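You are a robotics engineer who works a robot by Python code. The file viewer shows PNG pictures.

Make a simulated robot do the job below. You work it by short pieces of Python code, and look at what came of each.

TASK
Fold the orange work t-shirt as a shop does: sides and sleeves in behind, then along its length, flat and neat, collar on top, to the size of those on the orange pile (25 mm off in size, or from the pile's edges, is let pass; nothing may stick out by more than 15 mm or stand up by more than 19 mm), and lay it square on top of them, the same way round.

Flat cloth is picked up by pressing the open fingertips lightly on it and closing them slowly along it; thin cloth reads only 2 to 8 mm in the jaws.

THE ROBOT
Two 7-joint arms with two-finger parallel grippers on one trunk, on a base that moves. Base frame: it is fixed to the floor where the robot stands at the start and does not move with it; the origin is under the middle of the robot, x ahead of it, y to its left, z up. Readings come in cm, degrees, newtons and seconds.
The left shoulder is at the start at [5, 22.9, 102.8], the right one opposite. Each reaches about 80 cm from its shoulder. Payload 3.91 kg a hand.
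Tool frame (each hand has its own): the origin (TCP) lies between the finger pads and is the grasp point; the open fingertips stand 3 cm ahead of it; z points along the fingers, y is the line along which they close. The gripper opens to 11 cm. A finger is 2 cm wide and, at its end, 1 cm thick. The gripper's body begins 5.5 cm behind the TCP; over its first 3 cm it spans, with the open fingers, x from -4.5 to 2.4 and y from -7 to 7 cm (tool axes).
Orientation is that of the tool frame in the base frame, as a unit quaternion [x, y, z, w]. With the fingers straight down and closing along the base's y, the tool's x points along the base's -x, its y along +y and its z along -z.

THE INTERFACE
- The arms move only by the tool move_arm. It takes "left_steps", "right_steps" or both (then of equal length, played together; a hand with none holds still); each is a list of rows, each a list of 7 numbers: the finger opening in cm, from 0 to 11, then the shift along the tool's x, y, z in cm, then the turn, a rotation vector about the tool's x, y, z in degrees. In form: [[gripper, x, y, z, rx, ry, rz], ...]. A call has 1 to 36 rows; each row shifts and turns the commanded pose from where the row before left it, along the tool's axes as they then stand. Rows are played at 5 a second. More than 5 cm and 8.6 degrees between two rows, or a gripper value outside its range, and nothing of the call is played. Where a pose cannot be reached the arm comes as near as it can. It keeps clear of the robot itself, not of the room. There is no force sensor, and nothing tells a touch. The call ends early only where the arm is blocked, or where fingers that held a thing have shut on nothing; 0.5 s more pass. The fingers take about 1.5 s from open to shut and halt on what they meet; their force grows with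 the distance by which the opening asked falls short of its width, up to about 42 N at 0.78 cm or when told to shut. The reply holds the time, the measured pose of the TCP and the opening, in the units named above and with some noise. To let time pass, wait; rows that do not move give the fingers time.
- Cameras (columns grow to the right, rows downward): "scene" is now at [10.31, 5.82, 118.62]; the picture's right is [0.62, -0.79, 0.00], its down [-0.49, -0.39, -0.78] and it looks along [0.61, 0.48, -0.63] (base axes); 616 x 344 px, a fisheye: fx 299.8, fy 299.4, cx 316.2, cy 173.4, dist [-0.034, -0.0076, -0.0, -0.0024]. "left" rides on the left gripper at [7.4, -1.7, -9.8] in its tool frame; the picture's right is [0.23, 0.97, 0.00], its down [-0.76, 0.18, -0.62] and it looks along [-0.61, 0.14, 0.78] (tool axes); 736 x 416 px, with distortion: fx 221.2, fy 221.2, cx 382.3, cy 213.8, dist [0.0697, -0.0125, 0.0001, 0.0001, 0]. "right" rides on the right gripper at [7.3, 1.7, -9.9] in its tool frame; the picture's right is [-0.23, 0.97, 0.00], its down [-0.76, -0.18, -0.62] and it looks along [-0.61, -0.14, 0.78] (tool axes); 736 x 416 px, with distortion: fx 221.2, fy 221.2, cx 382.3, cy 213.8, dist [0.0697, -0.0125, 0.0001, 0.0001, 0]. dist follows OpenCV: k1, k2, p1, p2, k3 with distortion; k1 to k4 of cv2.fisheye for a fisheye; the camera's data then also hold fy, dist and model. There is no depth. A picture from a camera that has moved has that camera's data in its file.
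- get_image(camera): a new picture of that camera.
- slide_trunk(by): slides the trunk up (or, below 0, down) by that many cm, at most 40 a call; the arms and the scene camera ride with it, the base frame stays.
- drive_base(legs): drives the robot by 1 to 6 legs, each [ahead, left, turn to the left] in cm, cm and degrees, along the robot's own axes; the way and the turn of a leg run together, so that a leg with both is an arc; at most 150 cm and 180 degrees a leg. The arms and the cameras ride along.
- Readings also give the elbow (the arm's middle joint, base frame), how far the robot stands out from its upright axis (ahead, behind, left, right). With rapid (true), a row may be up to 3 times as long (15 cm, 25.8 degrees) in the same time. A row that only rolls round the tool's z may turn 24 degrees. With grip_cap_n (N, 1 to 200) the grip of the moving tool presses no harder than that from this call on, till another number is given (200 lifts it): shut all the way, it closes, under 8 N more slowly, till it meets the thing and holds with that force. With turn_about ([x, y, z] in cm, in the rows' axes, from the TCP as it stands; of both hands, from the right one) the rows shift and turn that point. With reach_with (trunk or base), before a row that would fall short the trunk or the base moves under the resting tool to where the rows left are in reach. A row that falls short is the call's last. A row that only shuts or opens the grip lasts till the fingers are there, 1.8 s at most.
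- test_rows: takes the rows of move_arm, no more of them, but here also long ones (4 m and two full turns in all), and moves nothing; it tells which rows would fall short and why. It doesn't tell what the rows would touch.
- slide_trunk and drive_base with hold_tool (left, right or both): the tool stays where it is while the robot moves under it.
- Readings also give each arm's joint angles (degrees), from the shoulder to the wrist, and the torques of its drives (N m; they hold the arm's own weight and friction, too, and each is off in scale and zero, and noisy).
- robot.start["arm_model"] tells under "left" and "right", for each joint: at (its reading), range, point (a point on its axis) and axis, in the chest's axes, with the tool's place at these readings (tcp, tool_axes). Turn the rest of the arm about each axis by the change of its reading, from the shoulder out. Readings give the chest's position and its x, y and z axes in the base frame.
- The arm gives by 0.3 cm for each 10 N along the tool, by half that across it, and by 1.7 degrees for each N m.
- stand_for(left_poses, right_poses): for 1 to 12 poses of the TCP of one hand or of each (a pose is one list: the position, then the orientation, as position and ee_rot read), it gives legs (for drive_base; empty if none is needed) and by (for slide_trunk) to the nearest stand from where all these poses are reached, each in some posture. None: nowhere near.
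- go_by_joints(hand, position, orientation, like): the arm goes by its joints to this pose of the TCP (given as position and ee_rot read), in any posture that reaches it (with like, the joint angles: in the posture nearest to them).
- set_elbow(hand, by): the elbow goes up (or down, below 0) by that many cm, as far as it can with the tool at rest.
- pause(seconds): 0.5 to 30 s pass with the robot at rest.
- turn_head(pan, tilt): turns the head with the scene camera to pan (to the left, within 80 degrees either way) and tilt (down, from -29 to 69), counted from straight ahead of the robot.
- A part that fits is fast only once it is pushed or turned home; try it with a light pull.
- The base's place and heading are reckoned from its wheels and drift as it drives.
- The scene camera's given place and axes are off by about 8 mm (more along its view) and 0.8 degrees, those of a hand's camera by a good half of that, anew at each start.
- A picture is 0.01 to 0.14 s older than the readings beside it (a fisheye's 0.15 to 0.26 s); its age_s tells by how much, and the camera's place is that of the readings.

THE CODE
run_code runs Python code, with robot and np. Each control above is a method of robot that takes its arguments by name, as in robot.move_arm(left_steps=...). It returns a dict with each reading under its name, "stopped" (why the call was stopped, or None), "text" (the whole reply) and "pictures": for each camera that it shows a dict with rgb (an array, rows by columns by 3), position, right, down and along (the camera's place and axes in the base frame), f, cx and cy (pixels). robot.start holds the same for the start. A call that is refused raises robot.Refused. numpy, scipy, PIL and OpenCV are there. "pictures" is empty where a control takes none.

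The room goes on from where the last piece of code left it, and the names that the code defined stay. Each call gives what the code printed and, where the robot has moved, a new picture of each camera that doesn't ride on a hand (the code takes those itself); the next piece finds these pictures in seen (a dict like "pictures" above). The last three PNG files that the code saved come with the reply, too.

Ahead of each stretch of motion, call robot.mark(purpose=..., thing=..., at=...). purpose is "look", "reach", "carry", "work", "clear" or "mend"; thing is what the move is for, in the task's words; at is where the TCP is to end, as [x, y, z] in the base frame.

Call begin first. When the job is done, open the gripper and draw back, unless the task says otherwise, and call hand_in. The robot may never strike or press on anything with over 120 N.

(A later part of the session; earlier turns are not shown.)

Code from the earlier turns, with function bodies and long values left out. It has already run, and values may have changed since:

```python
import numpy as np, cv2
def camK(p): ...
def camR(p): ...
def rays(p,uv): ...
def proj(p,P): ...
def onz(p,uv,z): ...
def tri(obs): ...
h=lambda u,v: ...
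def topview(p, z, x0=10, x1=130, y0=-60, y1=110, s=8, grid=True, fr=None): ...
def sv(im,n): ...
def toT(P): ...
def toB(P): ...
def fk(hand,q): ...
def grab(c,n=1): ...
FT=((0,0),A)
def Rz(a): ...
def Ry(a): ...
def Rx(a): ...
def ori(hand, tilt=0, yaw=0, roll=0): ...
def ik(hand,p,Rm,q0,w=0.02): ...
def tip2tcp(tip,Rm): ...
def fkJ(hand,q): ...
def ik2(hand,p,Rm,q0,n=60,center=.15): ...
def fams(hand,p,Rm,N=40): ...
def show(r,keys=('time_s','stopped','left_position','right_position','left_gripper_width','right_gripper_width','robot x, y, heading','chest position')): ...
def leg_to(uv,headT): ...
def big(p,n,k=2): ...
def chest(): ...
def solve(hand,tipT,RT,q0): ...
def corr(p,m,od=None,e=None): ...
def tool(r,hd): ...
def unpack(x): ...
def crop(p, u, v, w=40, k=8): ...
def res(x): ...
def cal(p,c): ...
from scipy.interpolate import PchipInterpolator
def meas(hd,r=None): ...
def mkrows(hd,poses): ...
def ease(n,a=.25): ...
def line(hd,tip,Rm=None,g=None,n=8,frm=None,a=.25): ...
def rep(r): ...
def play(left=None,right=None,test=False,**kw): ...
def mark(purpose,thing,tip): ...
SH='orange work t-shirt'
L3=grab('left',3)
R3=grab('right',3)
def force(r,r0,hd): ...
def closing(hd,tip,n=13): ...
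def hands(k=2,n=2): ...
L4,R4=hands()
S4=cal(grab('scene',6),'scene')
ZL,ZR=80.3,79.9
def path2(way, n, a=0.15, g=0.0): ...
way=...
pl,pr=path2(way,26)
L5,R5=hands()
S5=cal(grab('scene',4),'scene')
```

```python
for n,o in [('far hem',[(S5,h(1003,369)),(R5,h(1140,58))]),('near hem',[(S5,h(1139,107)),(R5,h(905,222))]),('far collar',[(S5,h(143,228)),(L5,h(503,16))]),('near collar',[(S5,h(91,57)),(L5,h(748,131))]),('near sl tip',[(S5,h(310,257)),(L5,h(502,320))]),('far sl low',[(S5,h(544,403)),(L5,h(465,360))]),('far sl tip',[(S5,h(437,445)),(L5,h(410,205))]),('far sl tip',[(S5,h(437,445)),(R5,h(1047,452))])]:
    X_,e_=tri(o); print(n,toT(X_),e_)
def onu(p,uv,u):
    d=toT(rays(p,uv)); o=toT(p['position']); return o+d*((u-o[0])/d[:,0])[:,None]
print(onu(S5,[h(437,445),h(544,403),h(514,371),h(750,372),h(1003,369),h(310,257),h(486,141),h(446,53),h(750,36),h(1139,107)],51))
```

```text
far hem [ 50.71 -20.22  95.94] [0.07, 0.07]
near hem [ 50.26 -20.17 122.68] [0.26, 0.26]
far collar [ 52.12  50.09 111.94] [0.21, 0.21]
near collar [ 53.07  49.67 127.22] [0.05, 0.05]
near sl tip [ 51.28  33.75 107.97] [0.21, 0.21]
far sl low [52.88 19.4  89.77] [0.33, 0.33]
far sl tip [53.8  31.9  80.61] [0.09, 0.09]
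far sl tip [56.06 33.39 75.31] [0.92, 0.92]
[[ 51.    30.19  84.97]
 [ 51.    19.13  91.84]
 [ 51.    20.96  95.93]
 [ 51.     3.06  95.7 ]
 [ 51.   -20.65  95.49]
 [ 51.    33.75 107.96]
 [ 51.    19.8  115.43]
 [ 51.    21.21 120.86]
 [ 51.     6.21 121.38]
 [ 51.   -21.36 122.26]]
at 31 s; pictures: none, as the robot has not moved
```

```python
way=[[51,50.5,44.8,-18.5,51,45]]+[[u,u-d,44.8,-18.5,H,45] for u,H,d in [(54,49.6,.4),(58,47.2,.3),(63,43,.2),(68,38.3,.1),(72,35,0),(76.5,32,0),(81.5,28,0)]]
pl,pr=path2(way,22)
r=play(pl,pr,test=True)
if 'every row' in r['text']:
    mark('work',SH,pl[-1][0]); r=play(pl,pr)
    L6,R6=hands(); S6=cal(grab('scene',4),'scene'); big(S6,'s')
```

```text
every row is in reach
t 36.2 stopped None chest z 116.82
  left tip [ 81.5   44.76 108.25] err [ 0.   -0.04 -0.05] rot [-0.1 -0.   0.1] g 0.36 q [98, 46, -90, 75, 70, -58, -56] tq [16.73, -0.31, 6.73, -1.23, -0.49, 0.59, -0.02]
  right tip [ 81.47 -18.48 107.83] err [-0.03  0.02 -0.07] rot [-0. -0.  0.] g 0.61 q [102, 47, -96, 75, 73, -55, -55] tq [14.73, 0.11, 6.35, -1.58, -0.59, 0.41, 0.01]
at 37 s; pictures: scene, l.png, r.png, s.png
```

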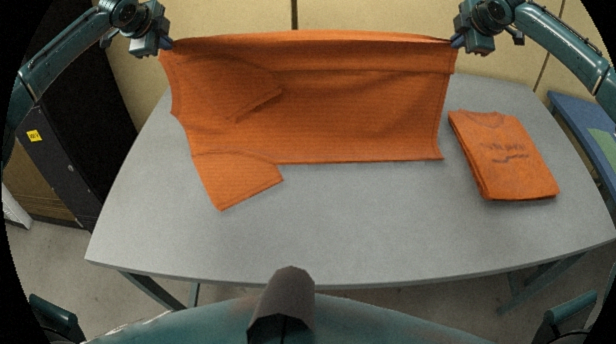

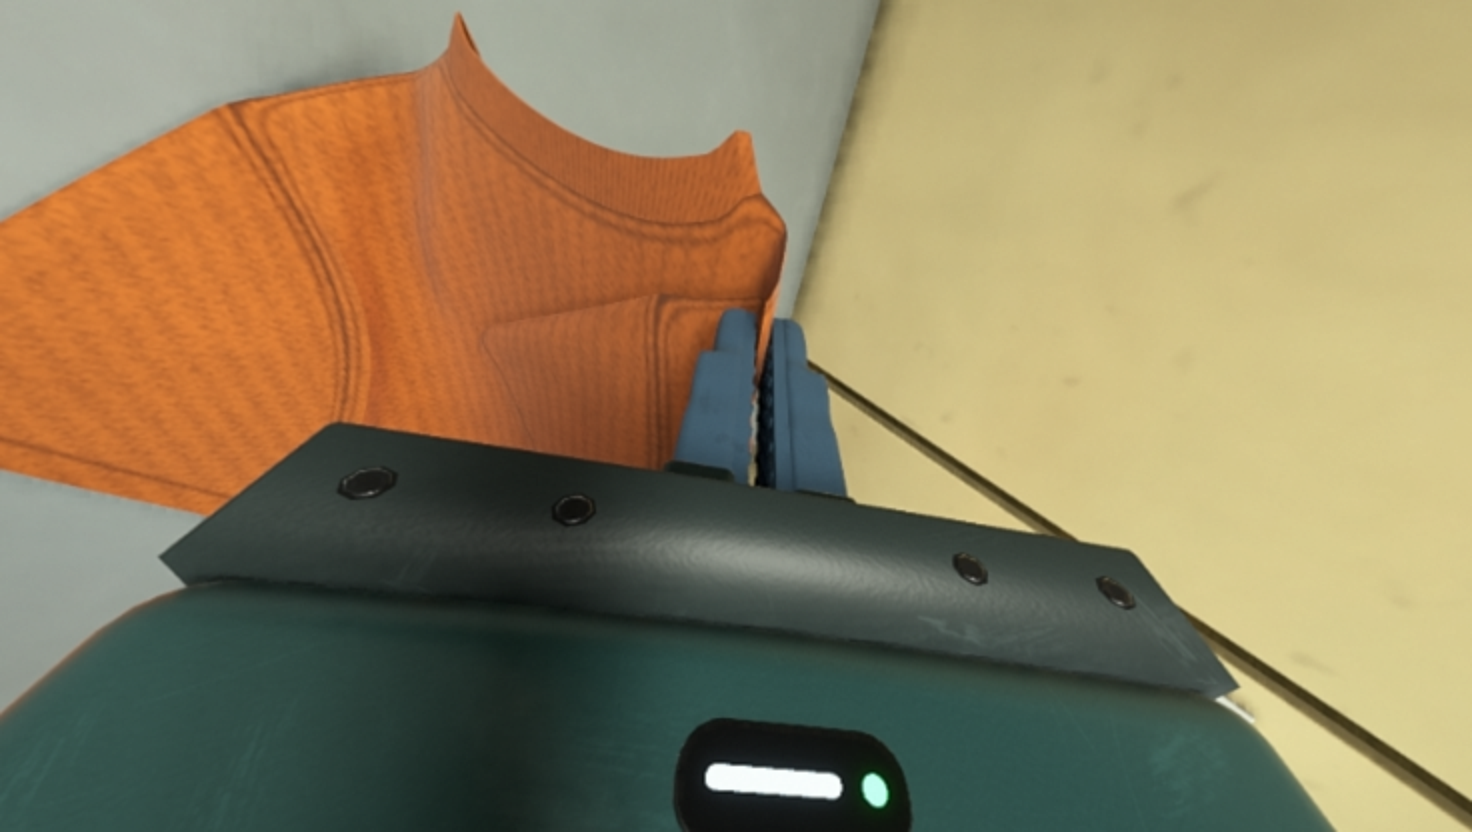

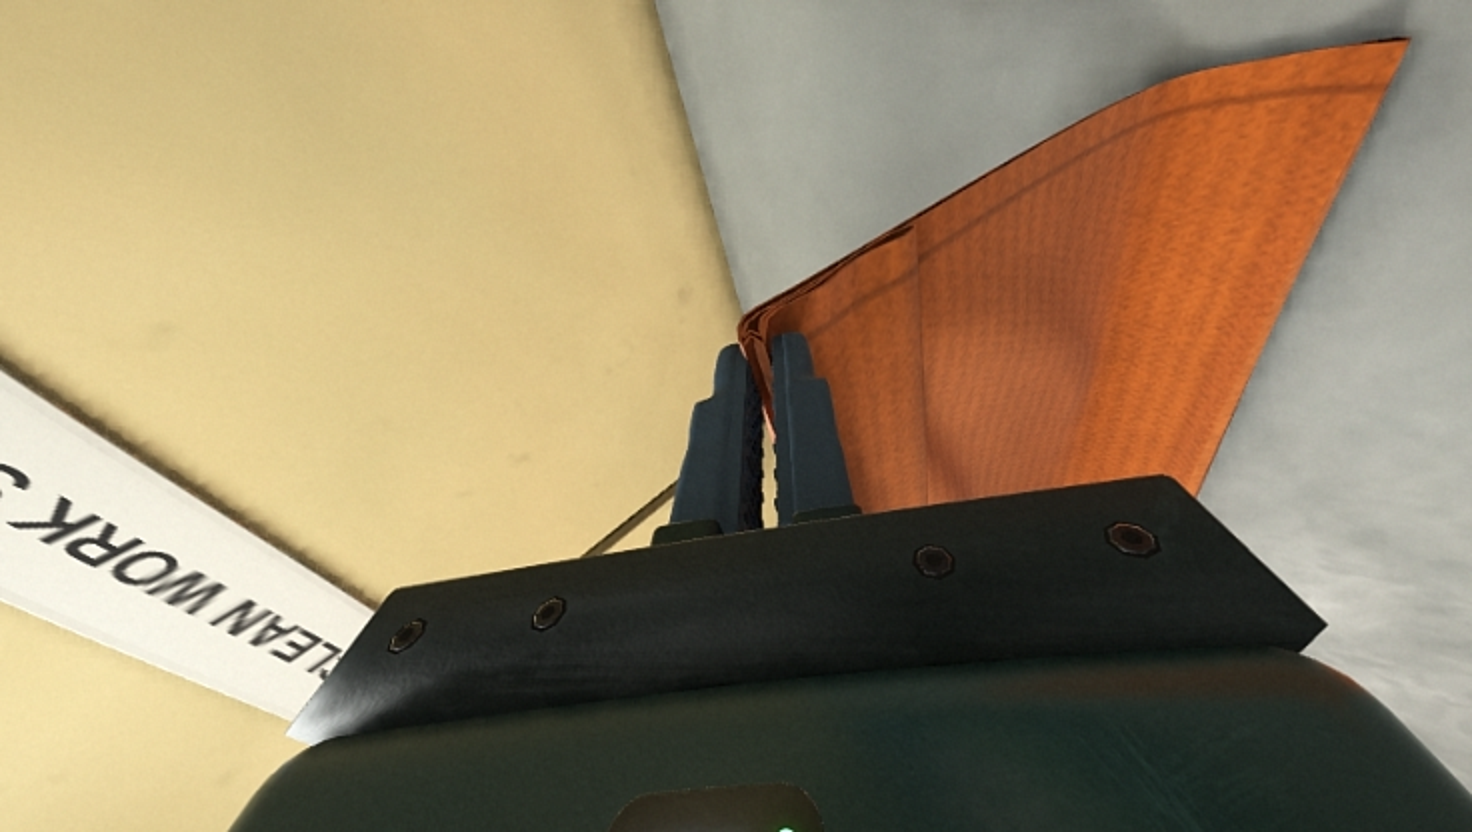

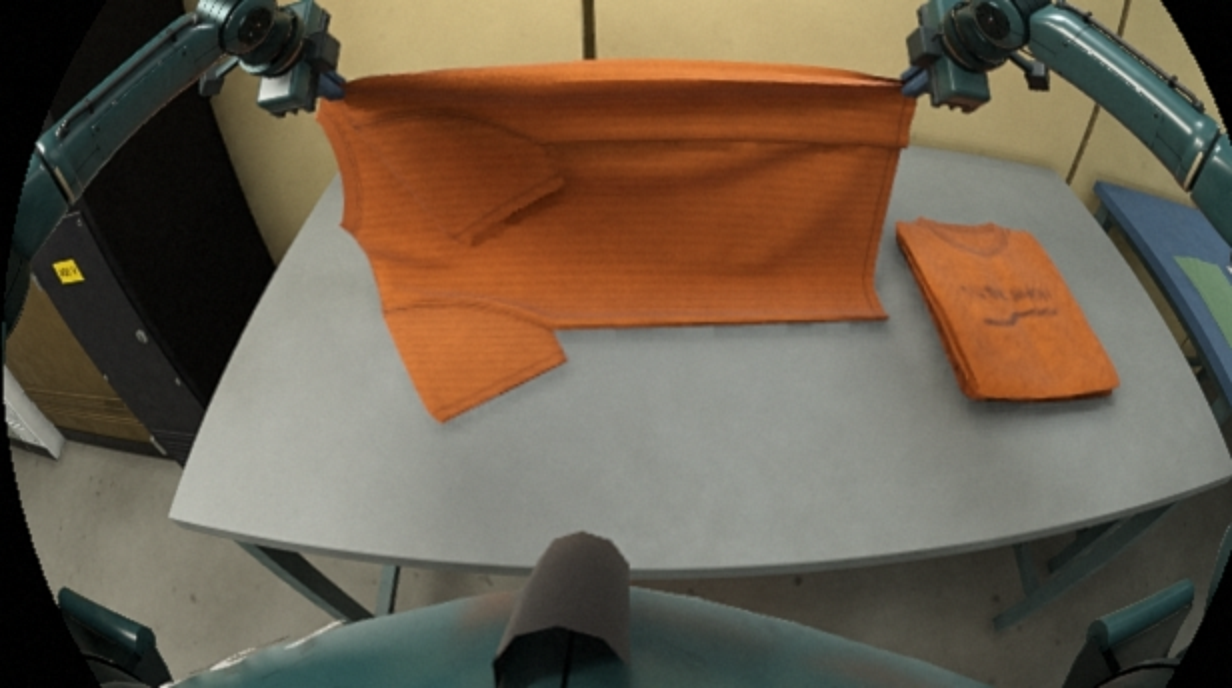

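```python
def onv(p,uv,v):
    d=toT(rays(p,uv)); o=toT(p['position']); return o+d*((v-o[1])/d[:,1])[:,None]
print('scene',toT(onz(S6,[h(442,422),h(567,361),h(556,329),h(720,325),h(888,319),h(385,315)],80.3)))
print('right',toT(onz(R6,[h(1410,38),h(1300,270),h(1198,496)],80.3)))
print('left',toT(onz(L6,[h(226,105)],80.3)))
print(toT(tri([(S6,h(888,319)),(R6,h(1410,38))])[0]), toT(tri([(S6,h(385,315)),(L6,h(226,105))])[0]),toT(tri([(S6,h(341,226)),(L6,h(459,12))])[0]),toT(tri([(S6,h(472,246)),(L6,h(482,335))])[0]))
print(onv(R6,[h(1410,38),h(1340,46),h(1270,57),h(1220,66),h(1180,76),h(1140,92),h(1100,111),h(1050,137),h(1000,165),h(900,220),h(800,282)],-19.9))
sv(topview(S6,80.3,45,100,-30,60,s=14,fr=FT),'t1')
```

```text
scene [[ 56.81  32.05  80.3 ]
 [ 65.21  19.22  80.3 ]
 [ 70.07  20.85  80.3 ]
 [ 70.61   1.76  80.3 ]
 [ 71.76 -20.14  80.3 ]
 [ 72.82  43.28  80.3 ]]
right [[ 71.16 -20.02  80.3 ]
 [ 70.86 -10.58  80.3 ]
 [ 70.07   6.68  80.3 ]]
left [[73.77 43.57 80.3 ]]
[ 71.26 -19.98  80.71] [73.67 43.58 79.62] [81.12 49.86 88.85] [81.01 32.34 84.25]
[[ 71.15 -19.9   79.54]
 [ 73.09 -19.9   78.9 ]
 [ 75.24 -19.9   78.74]
 [ 76.93 -19.9   78.84]
 [ 78.25 -19.9   79.66]
 [ 79.22 -19.9   82.03]
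 [ 79.95 -19.9   85.  ]
 [ 80.66 -19.9   88.89]
 [ 81.15 -19.9   92.73]
 [ 82.04 -19.9   99.16]
 [ 82.29 -19.9  104.93]]
at 37 s; pictures: t1.png
```

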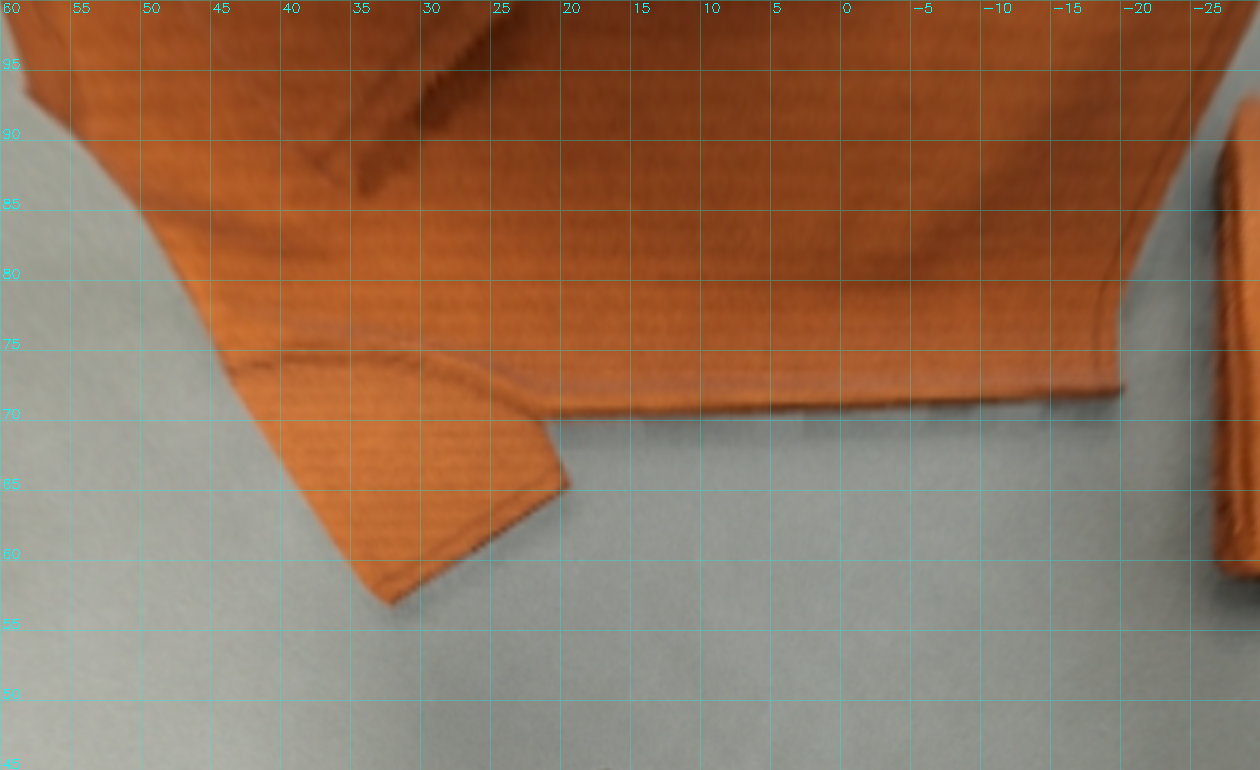

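```python
from scipy.optimize import minimize
def rod(path,ell,Ltot=35.3,ue=71.2,N=56,th0=None):
    ds=Ltot/N; B=ell**3; s_=(np.arange(N)+.5)*ds
    th=np.clip((s_-6)/3,0,1)*np.pi/2*.95 if th0 is None else th0; out=[]
    for (gu,gH) in path:
        def E(th):
            c,sn=np.cos(th),np.sin(th); x=ue+np.cumsum(c)*ds; z=np.cumsum(sn)*ds
            d=np.diff(th); pen=np.minimum(z,0); kx=30.
            e=.5*B/ds*(d@d)+z.sum()*ds+.5*60*(pen@pen)+.5*kx*((x[-1]-gu)**2+(z[-1]-gH-(Ltot*0+.6))**2)
            fz=ds+60*pen; fz[-1]+=kx*(z[-1]-gH-.6); fx=np.zeros(N); fx[-1]=kx*(x[-1]-gu)
            Fz=np.cumsum(fz[::-1])[::-1]; Fx=np.cumsum(fx[::-1])[::-1]
            g=ds*(Fz*c-Fx*sn); g[1:]+=B/ds*d; g[:-1]-=B/ds*d
            return e,g
        th=minimize(E,th,jac=True,method='L-BFGS-B',options=dict(maxiter=1500)).x
        x=ue+np.r_[0,np.cumsum(np.cos(th))*ds]; z=np.r_[0,np.cumsum(np.sin(th))*ds]
        out.append((x,z,30*(gu-x[-1])))
    return out
def draw(outs,n):
    im=np.full((330*len(outs),900,3),255,np.uint8)
    for j,o in enumerate(outs):
        for x,z,f in o[::2]+[o[-1]]:
            cv2.polylines(im,[np.c_[(x-50)*20,330*j+320-z*20].astype(np.int32)[z<15.5]],False,(200,60,0),1,cv2.LINE_AA)
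        for u in range(50,95,5): cv2.putText(im,str(u),((u-50)*20,330*j+328),0,.35,(0,0,0),1)
    sv(im,n)
def dens(w,n=24):
    w=np.array(w,float); d=np.r_[0,np.cumsum(np.linalg.norm(np.diff(w,axis=0),axis=1))]; return PchipInterpolator(d,w)(np.linspace(0,d[-1],n))
outs=[]
w=[(81.5,28),(81.3,25.8),(79.3,22.8),(75,18.6),(69,13),(63,7.5),(58,3),(56.3,1.3)]
for ell in [1.2,1.7,2.3]:
    P=dens(w); o=rod(P,ell); outs.append(o)
    print(ell,[(round(p[0]),round(p[1]),round(float(x[z<4].max()),1),round(f,1)) for p,(x,z,f) in zip(P,o)])
draw(outs,'rod')
```

```text
1.2 [(82, 28, 80.2, np.float64(0.7)), (81, 26, 81.4, np.float64(-0.0)), (81, 25, 82.4, np.float64(-0.6)), (80, 24, 83.2, np.float64(-1.0)), (79, 22, 83.6, np.float64(-1.2)), (78, 21, 83.6, np.float64(-1.0)), (77, 20, 81.6, np.float64(0.1)), (75, 19, 81.6, np.float64(-0.0)), (74, 18, 81.6, np.float64(-0.0)), (73, 17, 81.6, np.float64(-0.1)), (72, 16, 81.6, np.float64(-0.1)), (71, 14, 81.6, np.float64(-0.1)), (69, 13, 81.5, np.float64(-0.2)), (68, 12, 81.1, np.float64(0.1)), (67, 11, 81.1, np.float64(0.1)), (66, 10, 81.1, np.float64(0.1)), (65, 9, 81.1, np.float64(0.0)), (63, 8, 81.0, np.float64(-0.0)), (62, 7, 81.0, np.float64(-0.1)), (61, 6, 80.9, np.float64(-0.1)), (60, 5, 80.7, np.float64(-0.0)), (59, 4, 80.6, np.float64(0.1)), (57, 2, 80.6, np.float64(0.1)), (56, 1, 80.5, np.float64(0.1))]
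1.7 [(82, 28, 80.4, np.float64(0.6)), (81, 26, 81.6, np.float64(-0.2)), (81, 25, 82.7, np.float64(-0.8)), (80, 24, 83.4, np.float64(-1.3)), (79, 22, 83.9, np.float64(-1.6)), (78, 21, 84.2, np.float64(-1.6)), (77, 20, 84.0, np.float64(-1.3)), (75, 19, 81.2, np.float64(0.3)), (74, 18, 81.4, np.float64(0.1)), (73, 17, 81.4, np.float64(0.1)), (72, 16, 81.4, np.float64(0.0)), (71, 14, 81.3, np.float64(0.1)), (69, 13, 81.3, np.float64(0.0)), (68, 12, 81.2, np.float64(0.0)), (67, 11, 81.2, np.float64(-0.0)), (66, 10, 81.1, np.float64(-0.1)), (65, 9, 81.1, np.float64(-0.1)), (63, 8, 81.0, np.float64(-0.0)), (62, 7, 80.9, np.float64(0.0)), (61, 6, 80.8, np.float64(0.1)), (60, 5, 80.7, np.float64(0.1)), (59, 4, 80.7, np.float64(0.0)), (57, 2, 80.6, np.float64(0.0)), (56, 1, 80.5, np.float64(-0.1))]
2.3 [(82, 28, 80.6, np.float64(0.4)), (81, 26, 81.9, np.float64(-0.4)), (81, 25, 83.0, np.float64(-1.1)), (80, 24, 83.7, np.float64(-1.7)), (79, 22, 84.2, np.float64(-2.1)), (78, 21, 84.6, np.float64(-2.2)), (77, 20, 84.6, np.float64(-2.2)), (75, 19, 84.5, np.float64(-1.9)), (74, 18, 83.8, np.float64(-1.3)), (73, 17, 81.1, np.float64(0.4)), (72, 16, 81.3, np.float64(0.2)), (71, 14, 81.5, np.float64(-0.0)), (69, 13, 81.5, np.float64(-0.1)), (68, 12, 81.4, np.float64(-0.0)), (67, 11, 81.2, np.float64(0.0)), (66, 10, 81.1, np.float64(0.0)), (65, 9, 81.1, np.float64(0.0)), (63, 8, 81.0, np.float64(0.0)), (62, 7, 80.9, np.float64(0.0)), (61, 6, 80.9, np.float64(-0.0)), (60, 5, 80.8, np.float64(-0.1)), (59, 4, 80.7, np.float64(-0.0)), (57, 2, 80.6, np.float64(0.0)), (56, 1, 80.3, np.float64(0.0))]
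at 37 s; pictures: rod.png
```

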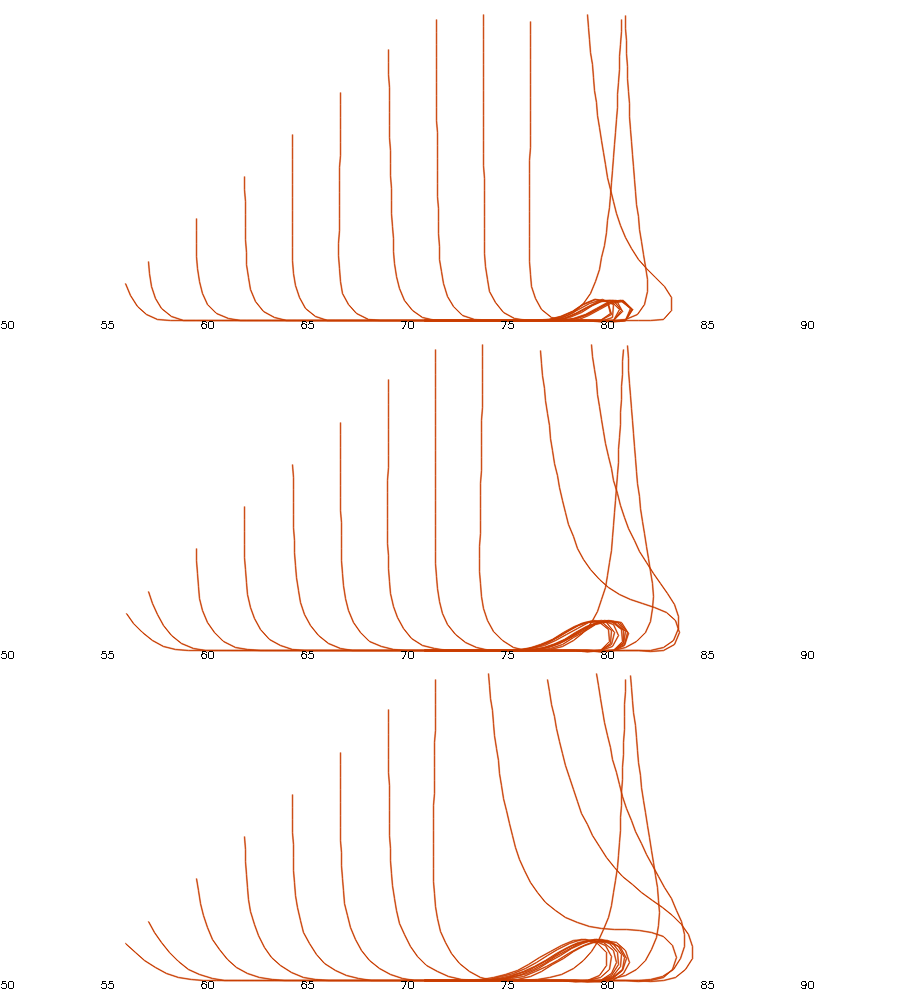

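```python
way=[[u,u+d,44.8,-18.5,H,45] for u,H,d in [(81.5,28,0),(81.1,25.8,.15),(79,22.8,.3),(74.4,18.5,.5),(68.9,13,.5),(66,10,.5),(62.3,6.8,.5)]]
pl,pr=path2(way,20)
r=play(pl,pr,test=True)
if 'every row' in r['text']:
    mark('work',SH,pl[-1][0]); r=play(pl,pr)
    L7,R7=hands(); S7=cal(grab('scene',4),'scene'); big(S7,'s')
```

```text
every row is in reach
t 41.3 stopped None chest z 116.75
  left tip [62.28 44.81 87.03] err [-0.02  0.01 -0.07] rot [ 0.  -0.1  0.2] g 0.36 q [75, 72, -101, 118, 26, -48, -14] tq [9.59, 1.77, 6.4, 0.69, -0.41, -0.08, -0.02]
  right tip [ 62.82 -18.57  86.64] err [ 0.02 -0.07 -0.06] rot [ 0.4 -0.   0.2] g 0.61 q [79, 71, -106, 117, 26, -46, -13] tq [8.57, 1.82, 5.41, 0.2, -0.59, -0.2, 0.05]
at 42 s; pictures: scene, l.png, r.png, s.png
```

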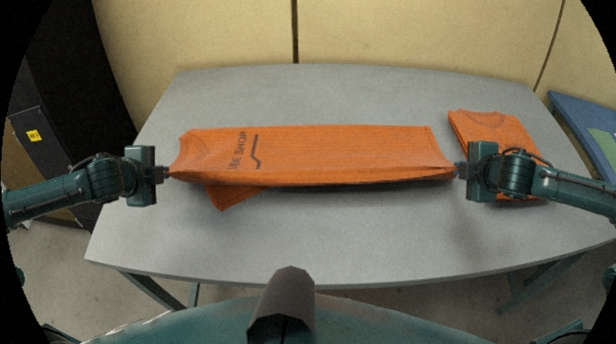

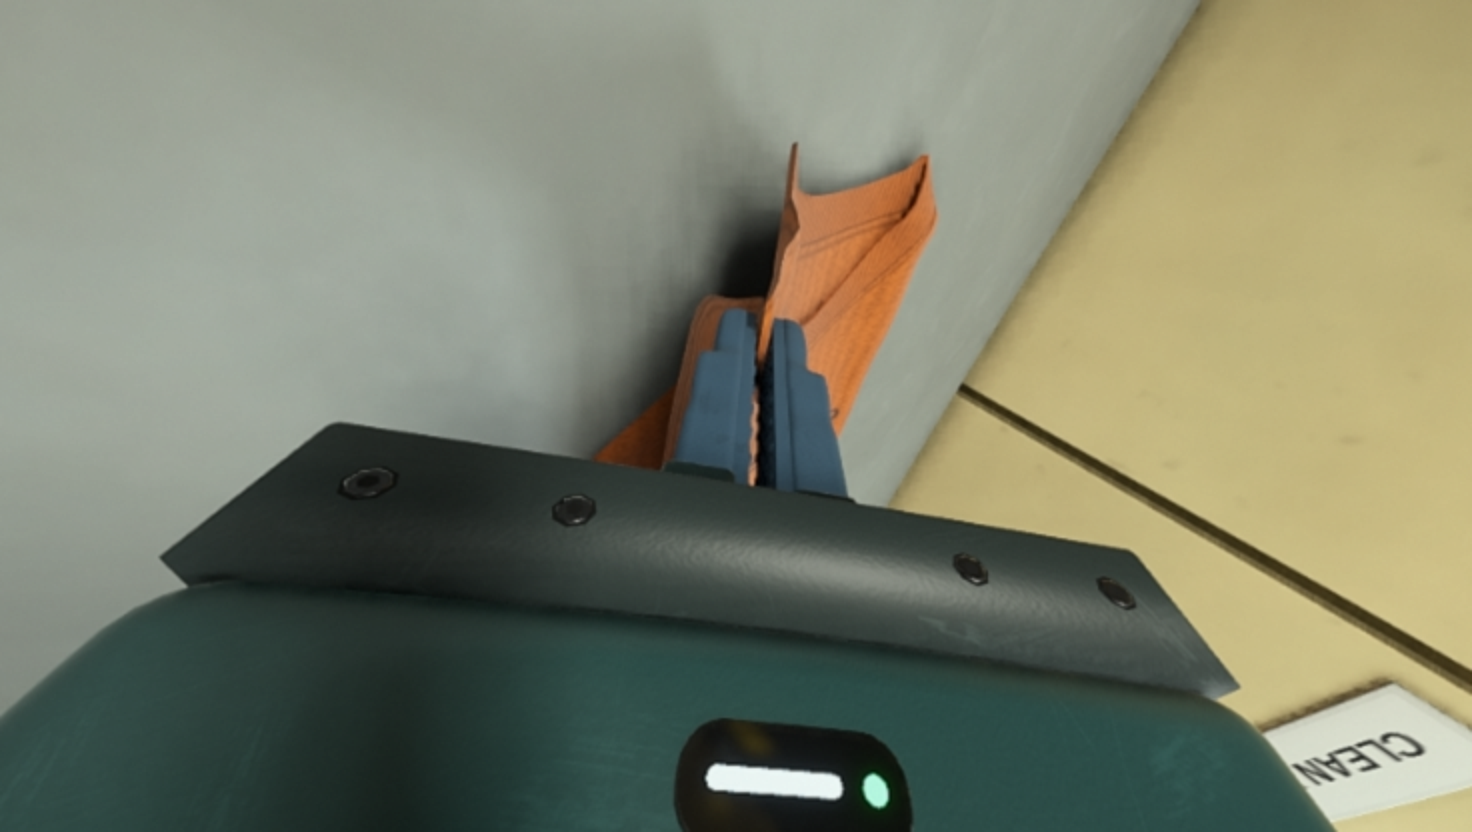

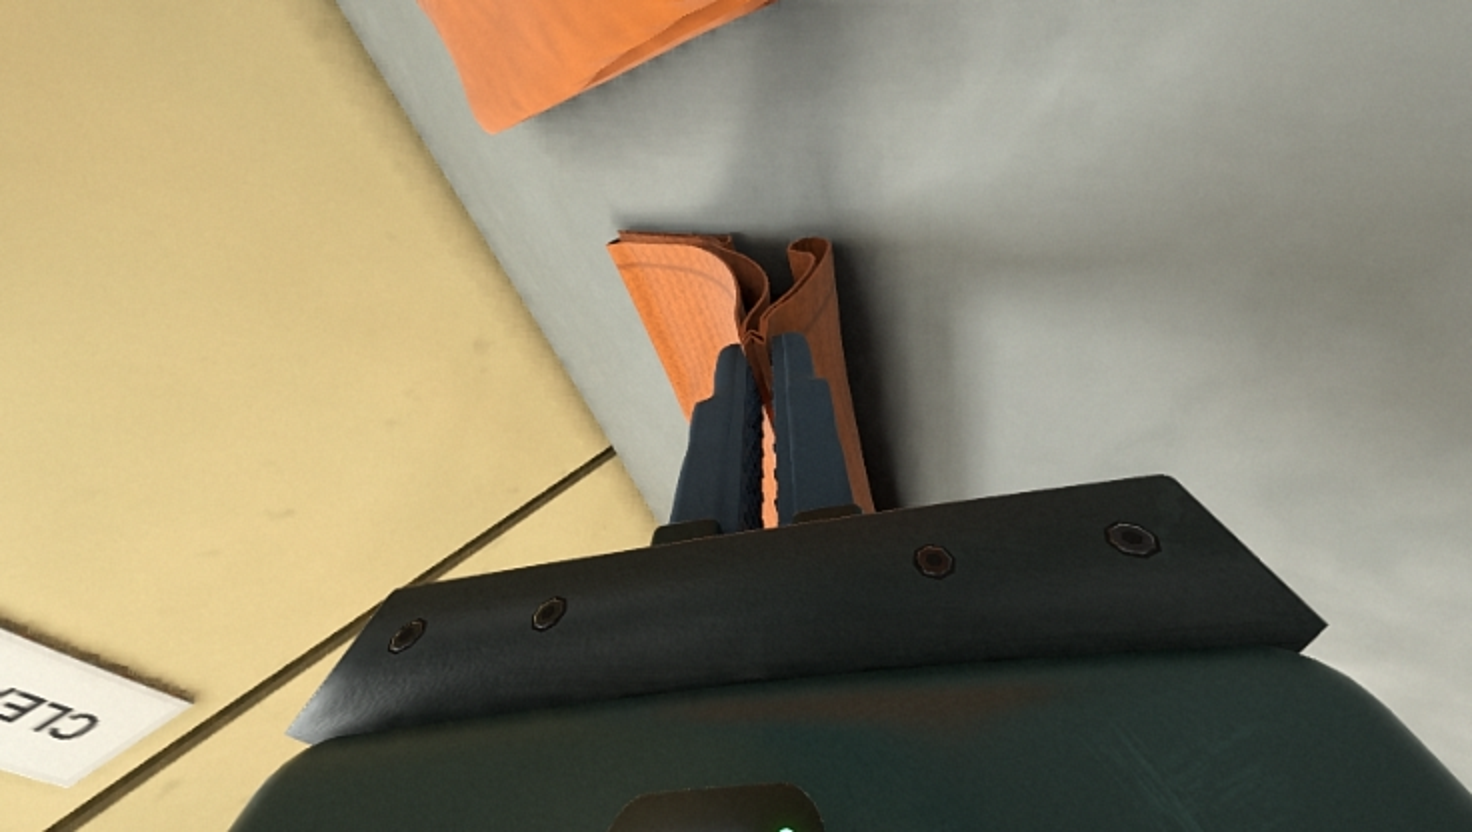

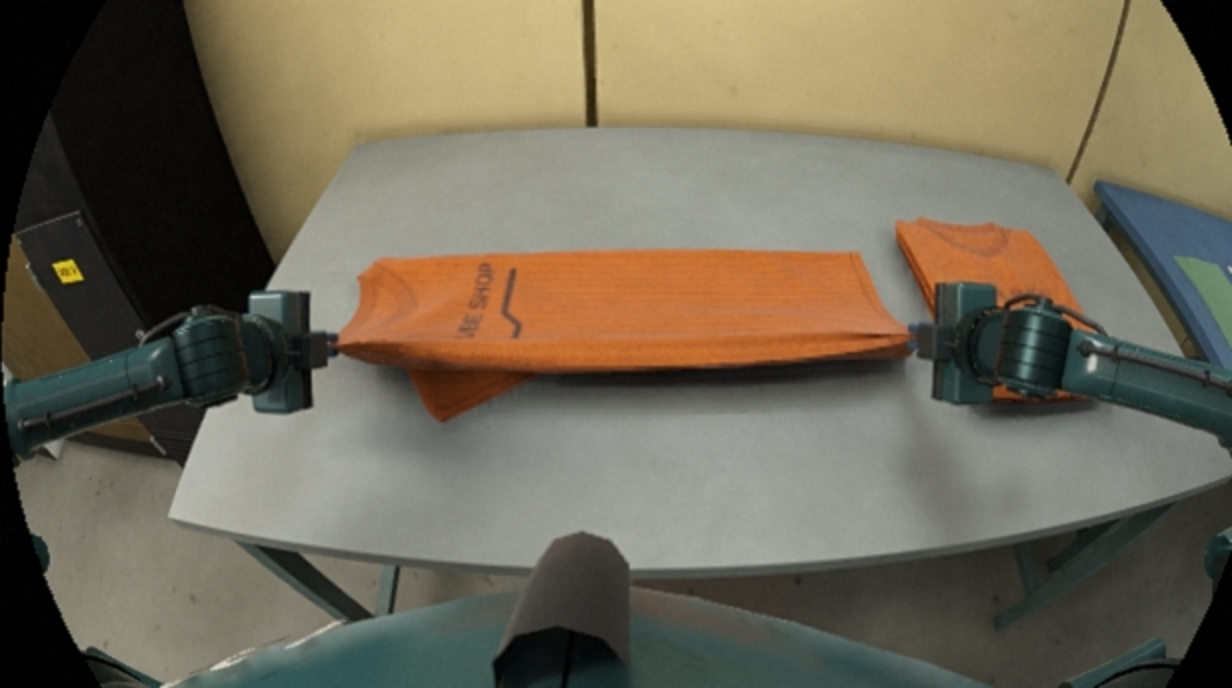

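```python
sv(crop(R7,730,300,140),'f')
sv(topview(S7,81.0,45,95,-30,60,s=14,fr=FT),'t1')
print(toT(tri([(S7,h(858,254)),(R7,h(608,243))])[0]))
print(onv(R7,[h(608,243),h(620,232),h(731,235),h(788,247),h(800,240),h(830,240),h(832,262)],-20.0))
print(toT(onz(R7,[h(608,243),h(660,350),h(688,418)],81)))
print(toT(onz(L7,[h(937,212),h(900,300),h(850,410),h(927,155)],81.2)))
```

```text
[ 83.63 -19.15  80.82]
[[ 79.62 -20.    82.55]
 [ 80.9  -20.    80.96]
 [ 71.07 -20.    80.29]
 [ 66.51 -20.    81.12]
 [ 66.49 -20.    80.39]
 [ 65.03 -20.    80.24]
 [ 63.48 -20.    82.08]]
[[ 83.12 -19.24  81.  ]
 [ 82.36 -11.36  81.  ]
 [ 82.62  -4.53  81.  ]]
[[84.77 46.6  81.2 ]
 [85.13 40.36 81.2 ]
 [84.84 29.77 81.2 ]
 [80.24 49.58 81.2 ]]
at 42 s; pictures: f.png, t1.png
```

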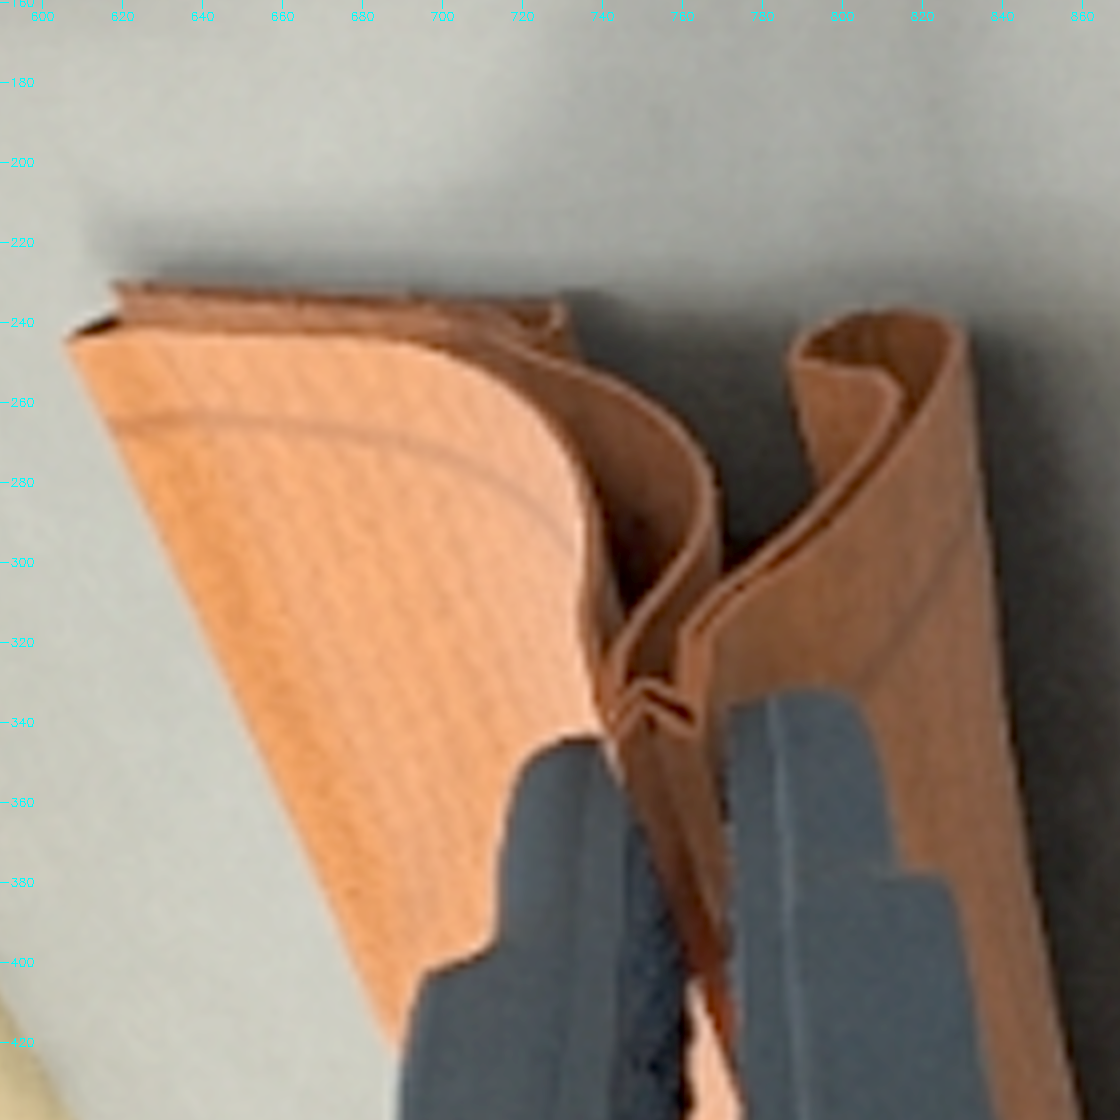

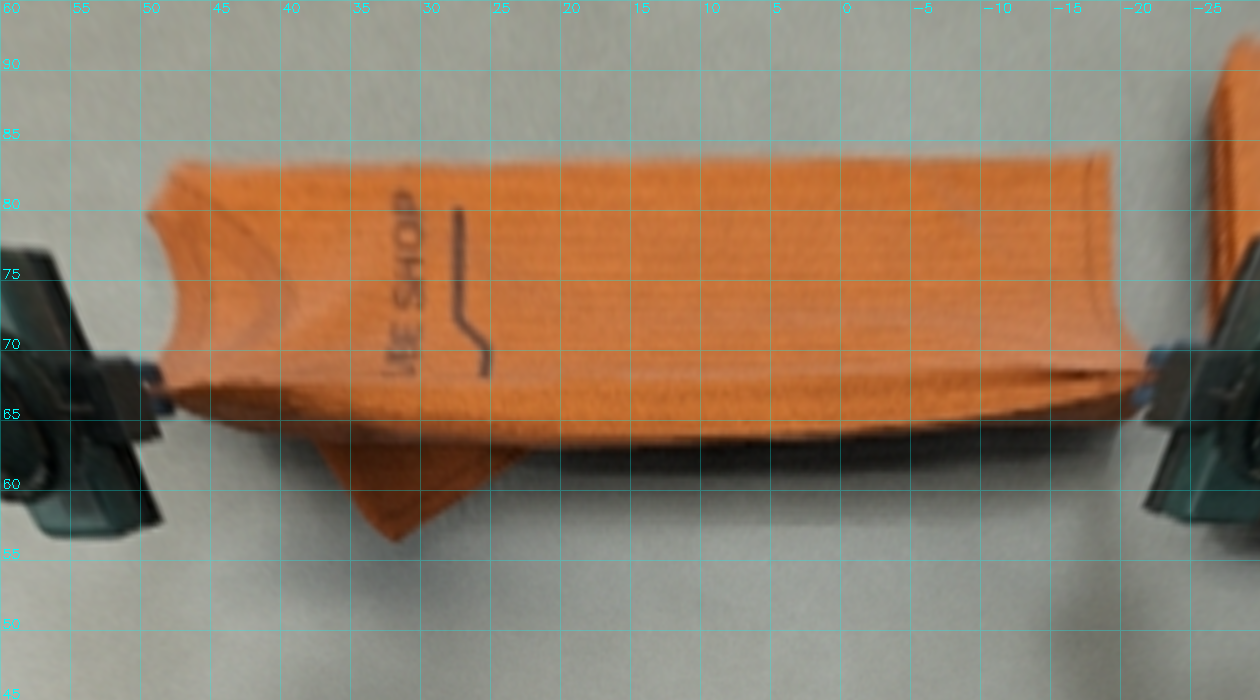

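```python
def scene(n=4): return cal(grab('scene',n),'scene')
print(toT(tri([(S7,h(357,275)),(L7,h(927,155))])[0]))
way=[[62.3,62.8,44.8,-18.5,6.8,45],[60.3,60.8,44.8,-18.5,5.7,45],[58.3,58.8,44.8,-18.5,4.4,45]]
pl,pr=path2(way,7)
mark('work',SH,pl[-1][0]); r=play(pl,pr)
L8,R8=hands(); S8=scene()
sv(np.vstack([topview(S7,81.0,48,92,-30,60,s=12,fr=FT),topview(S8,81.0,48,92,-30,60,s=12,fr=FT)]),'t1')
```

```text
[79.75 49.55 81.31]
t 43.4 stopped None chest z 116.75
  left tip [58.29 44.81 84.68] err [-0.01  0.01 -0.02] rot [ 0.  -0.1  0.2] g 0.36 q [69, 75, -102, 124, 16, -48, -8] tq [8.13, 2.9, 5.33, 0.74, -0.4, -0.06, -0.02]
  right tip [ 58.73 -18.56  84.28] err [-0.07 -0.06 -0.02] rot [0.  0.1 0.2] g 0.61 q [73, 75, -107, 122, 16, -47, -6] tq [7.2, 3.55, 5.12, 1.13, -0.74, -0.33, 0.1]
at 44 s; pictures: scene, l.png, r.png, t1.png
```

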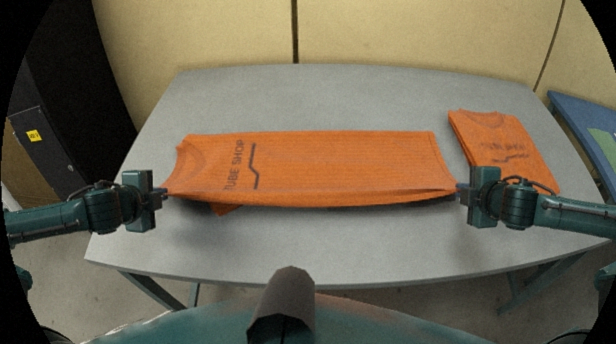

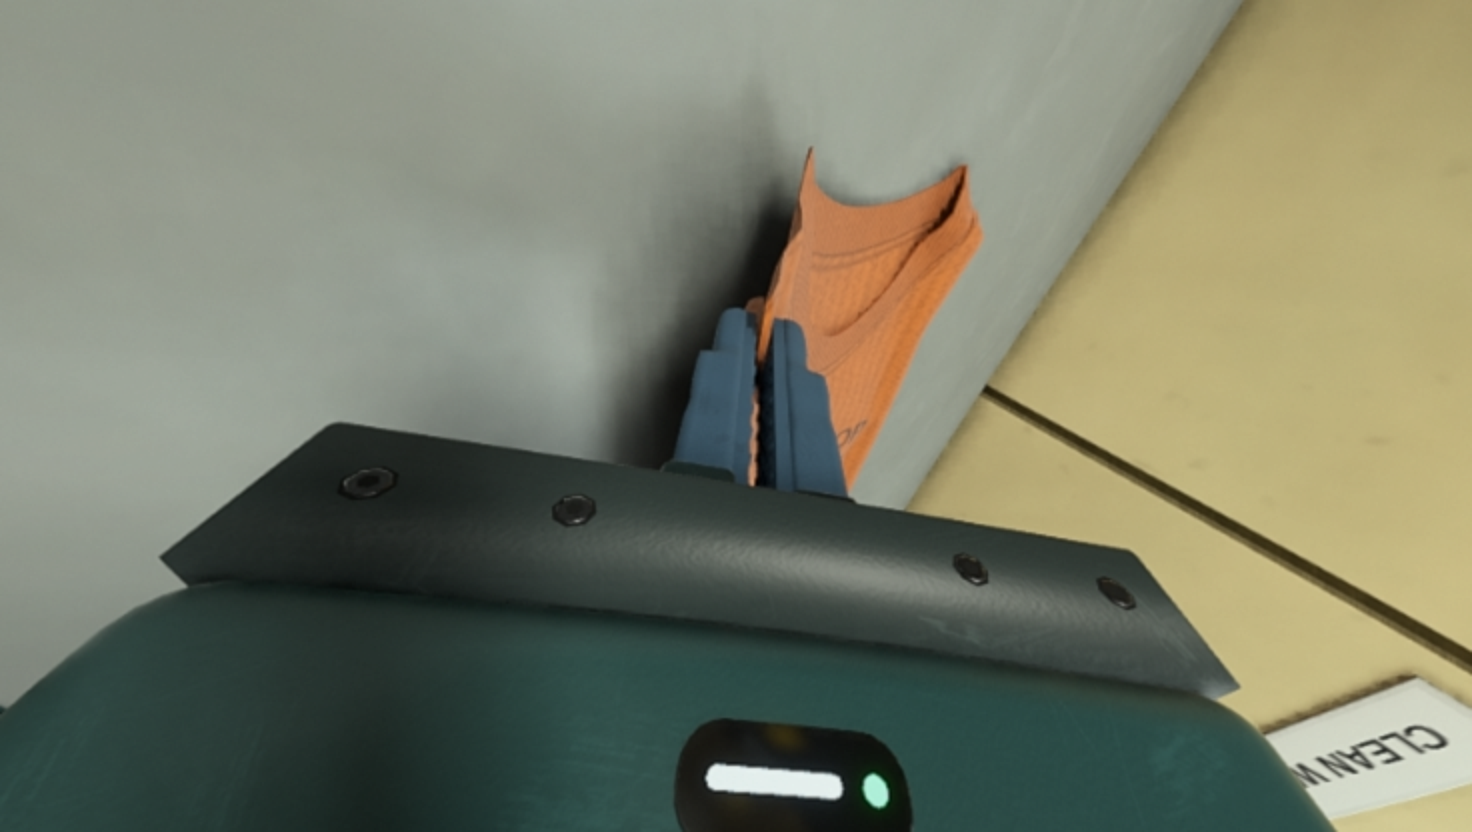

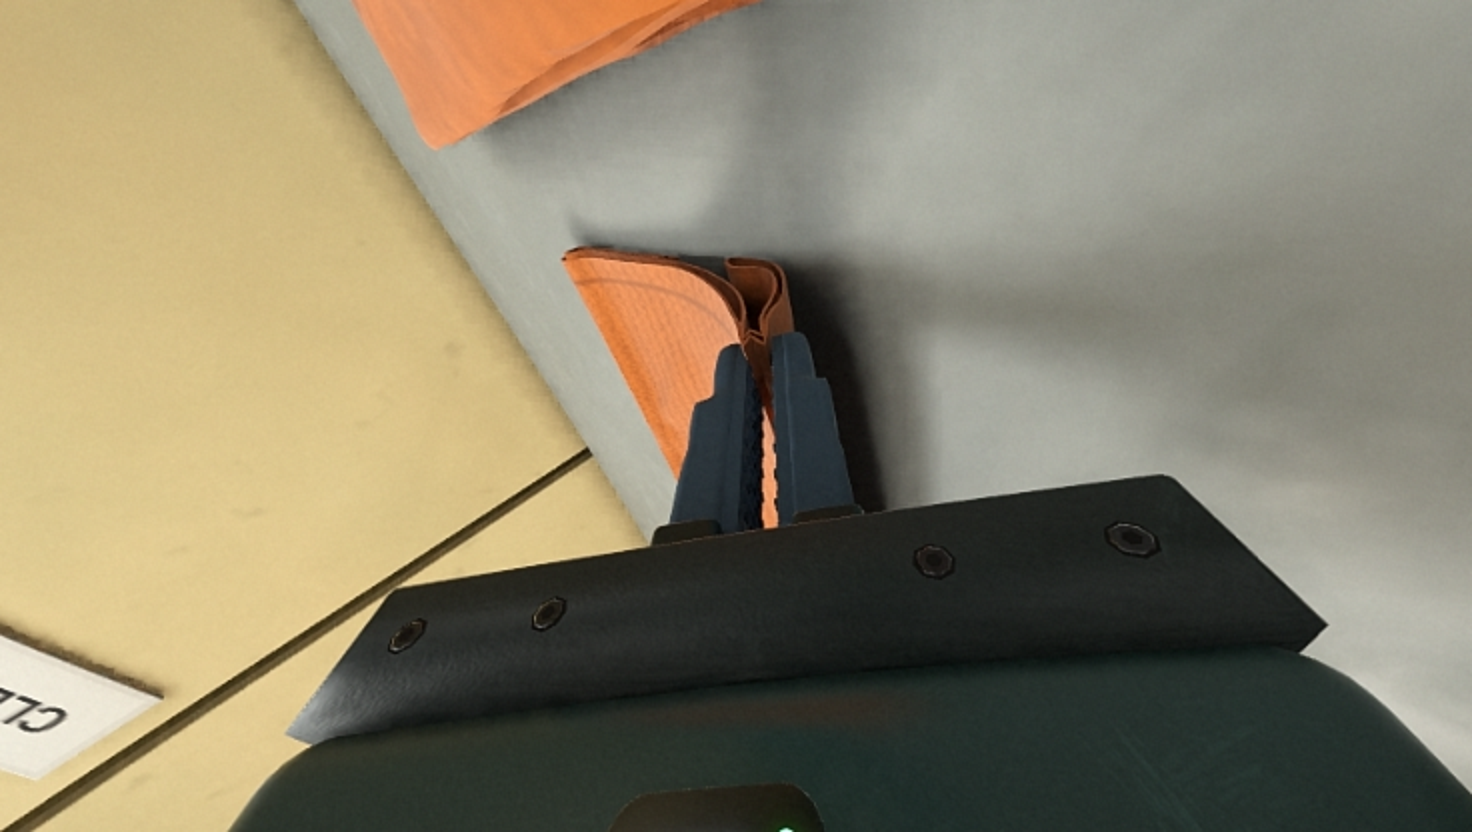

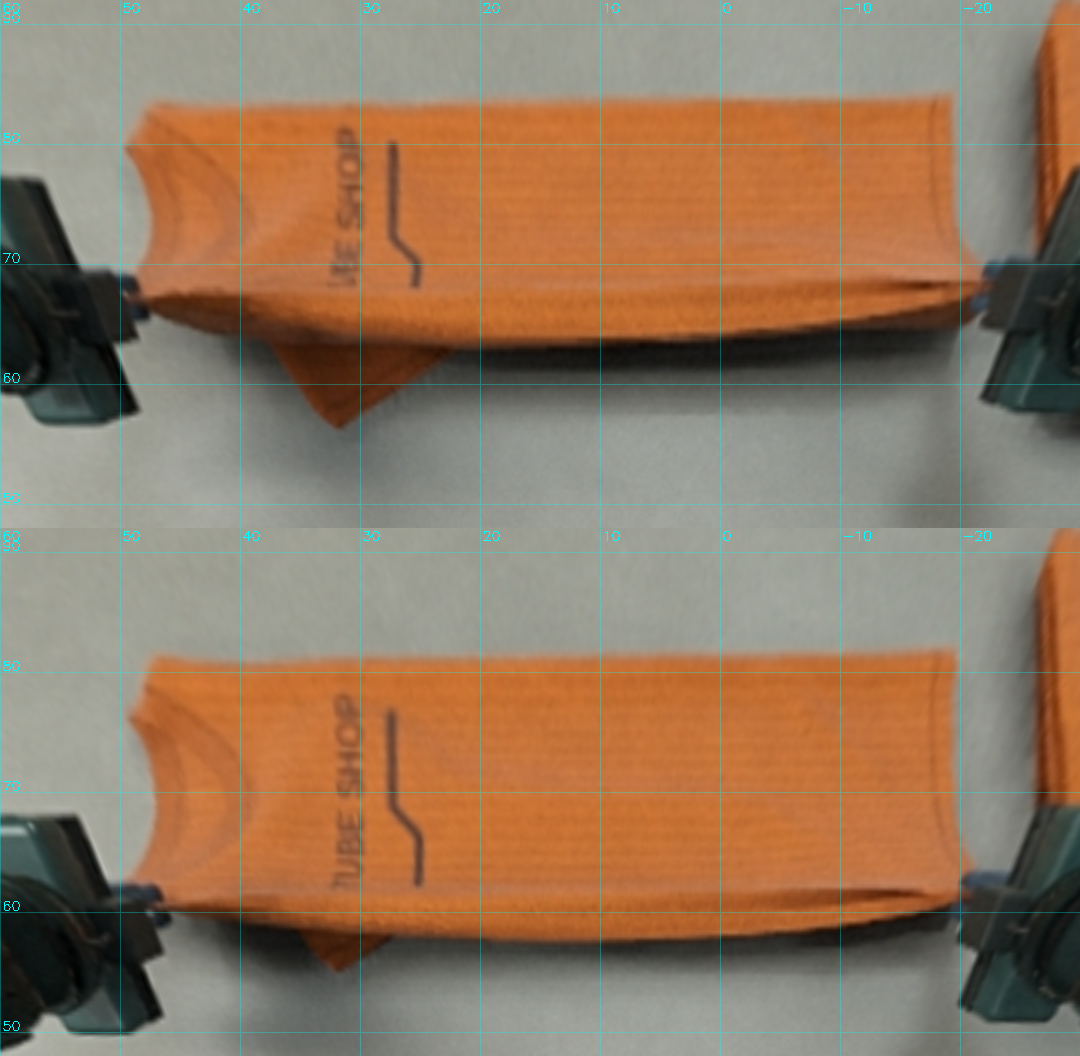

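```python
way=[[58.3,58.8,44.8,-18.5,4.4,45],[56.2,56.7,44.75,-18.45,3.4,45],[54.6,55.1,44.65,-18.35,1.7,45]]
pl,pr=path2(way,7)
mark('work',SH,pl[-1][0]); r=play(pl,pr)
L9,R9=hands(); S9=scene()
sv(np.vstack([topview(S8,81.0,48,92,-30,60,s=12,fr=FT),topview(S9,81.0,48,92,-30,60,s=12,fr=FT)]),'t1')
```

```text
t 45.3 stopped None chest z 116.75
  left tip [54.62 44.68 81.95] err [ 0.02  0.03 -0.05] rot [ 0.1 -0.2  0.2] g 0.36 q [62, 77, -104, 126, 5, -49, 0] tq [7.79, 3.13, 4.87, 1.49, -0.39, -0.15, -0.03]
  right tip [ 55.06 -18.44  81.61] err [-0.04 -0.09  0.01] rot [-0. -0.  0.] g 0.61 q [67, 77, -109, 125, 5, -48, 1] tq [5.54, 3.26, 4.22, 1.26, -0.7, -0.19, 0.12]
at 45 s; pictures: scene, l.png, r.png, t1.png
```

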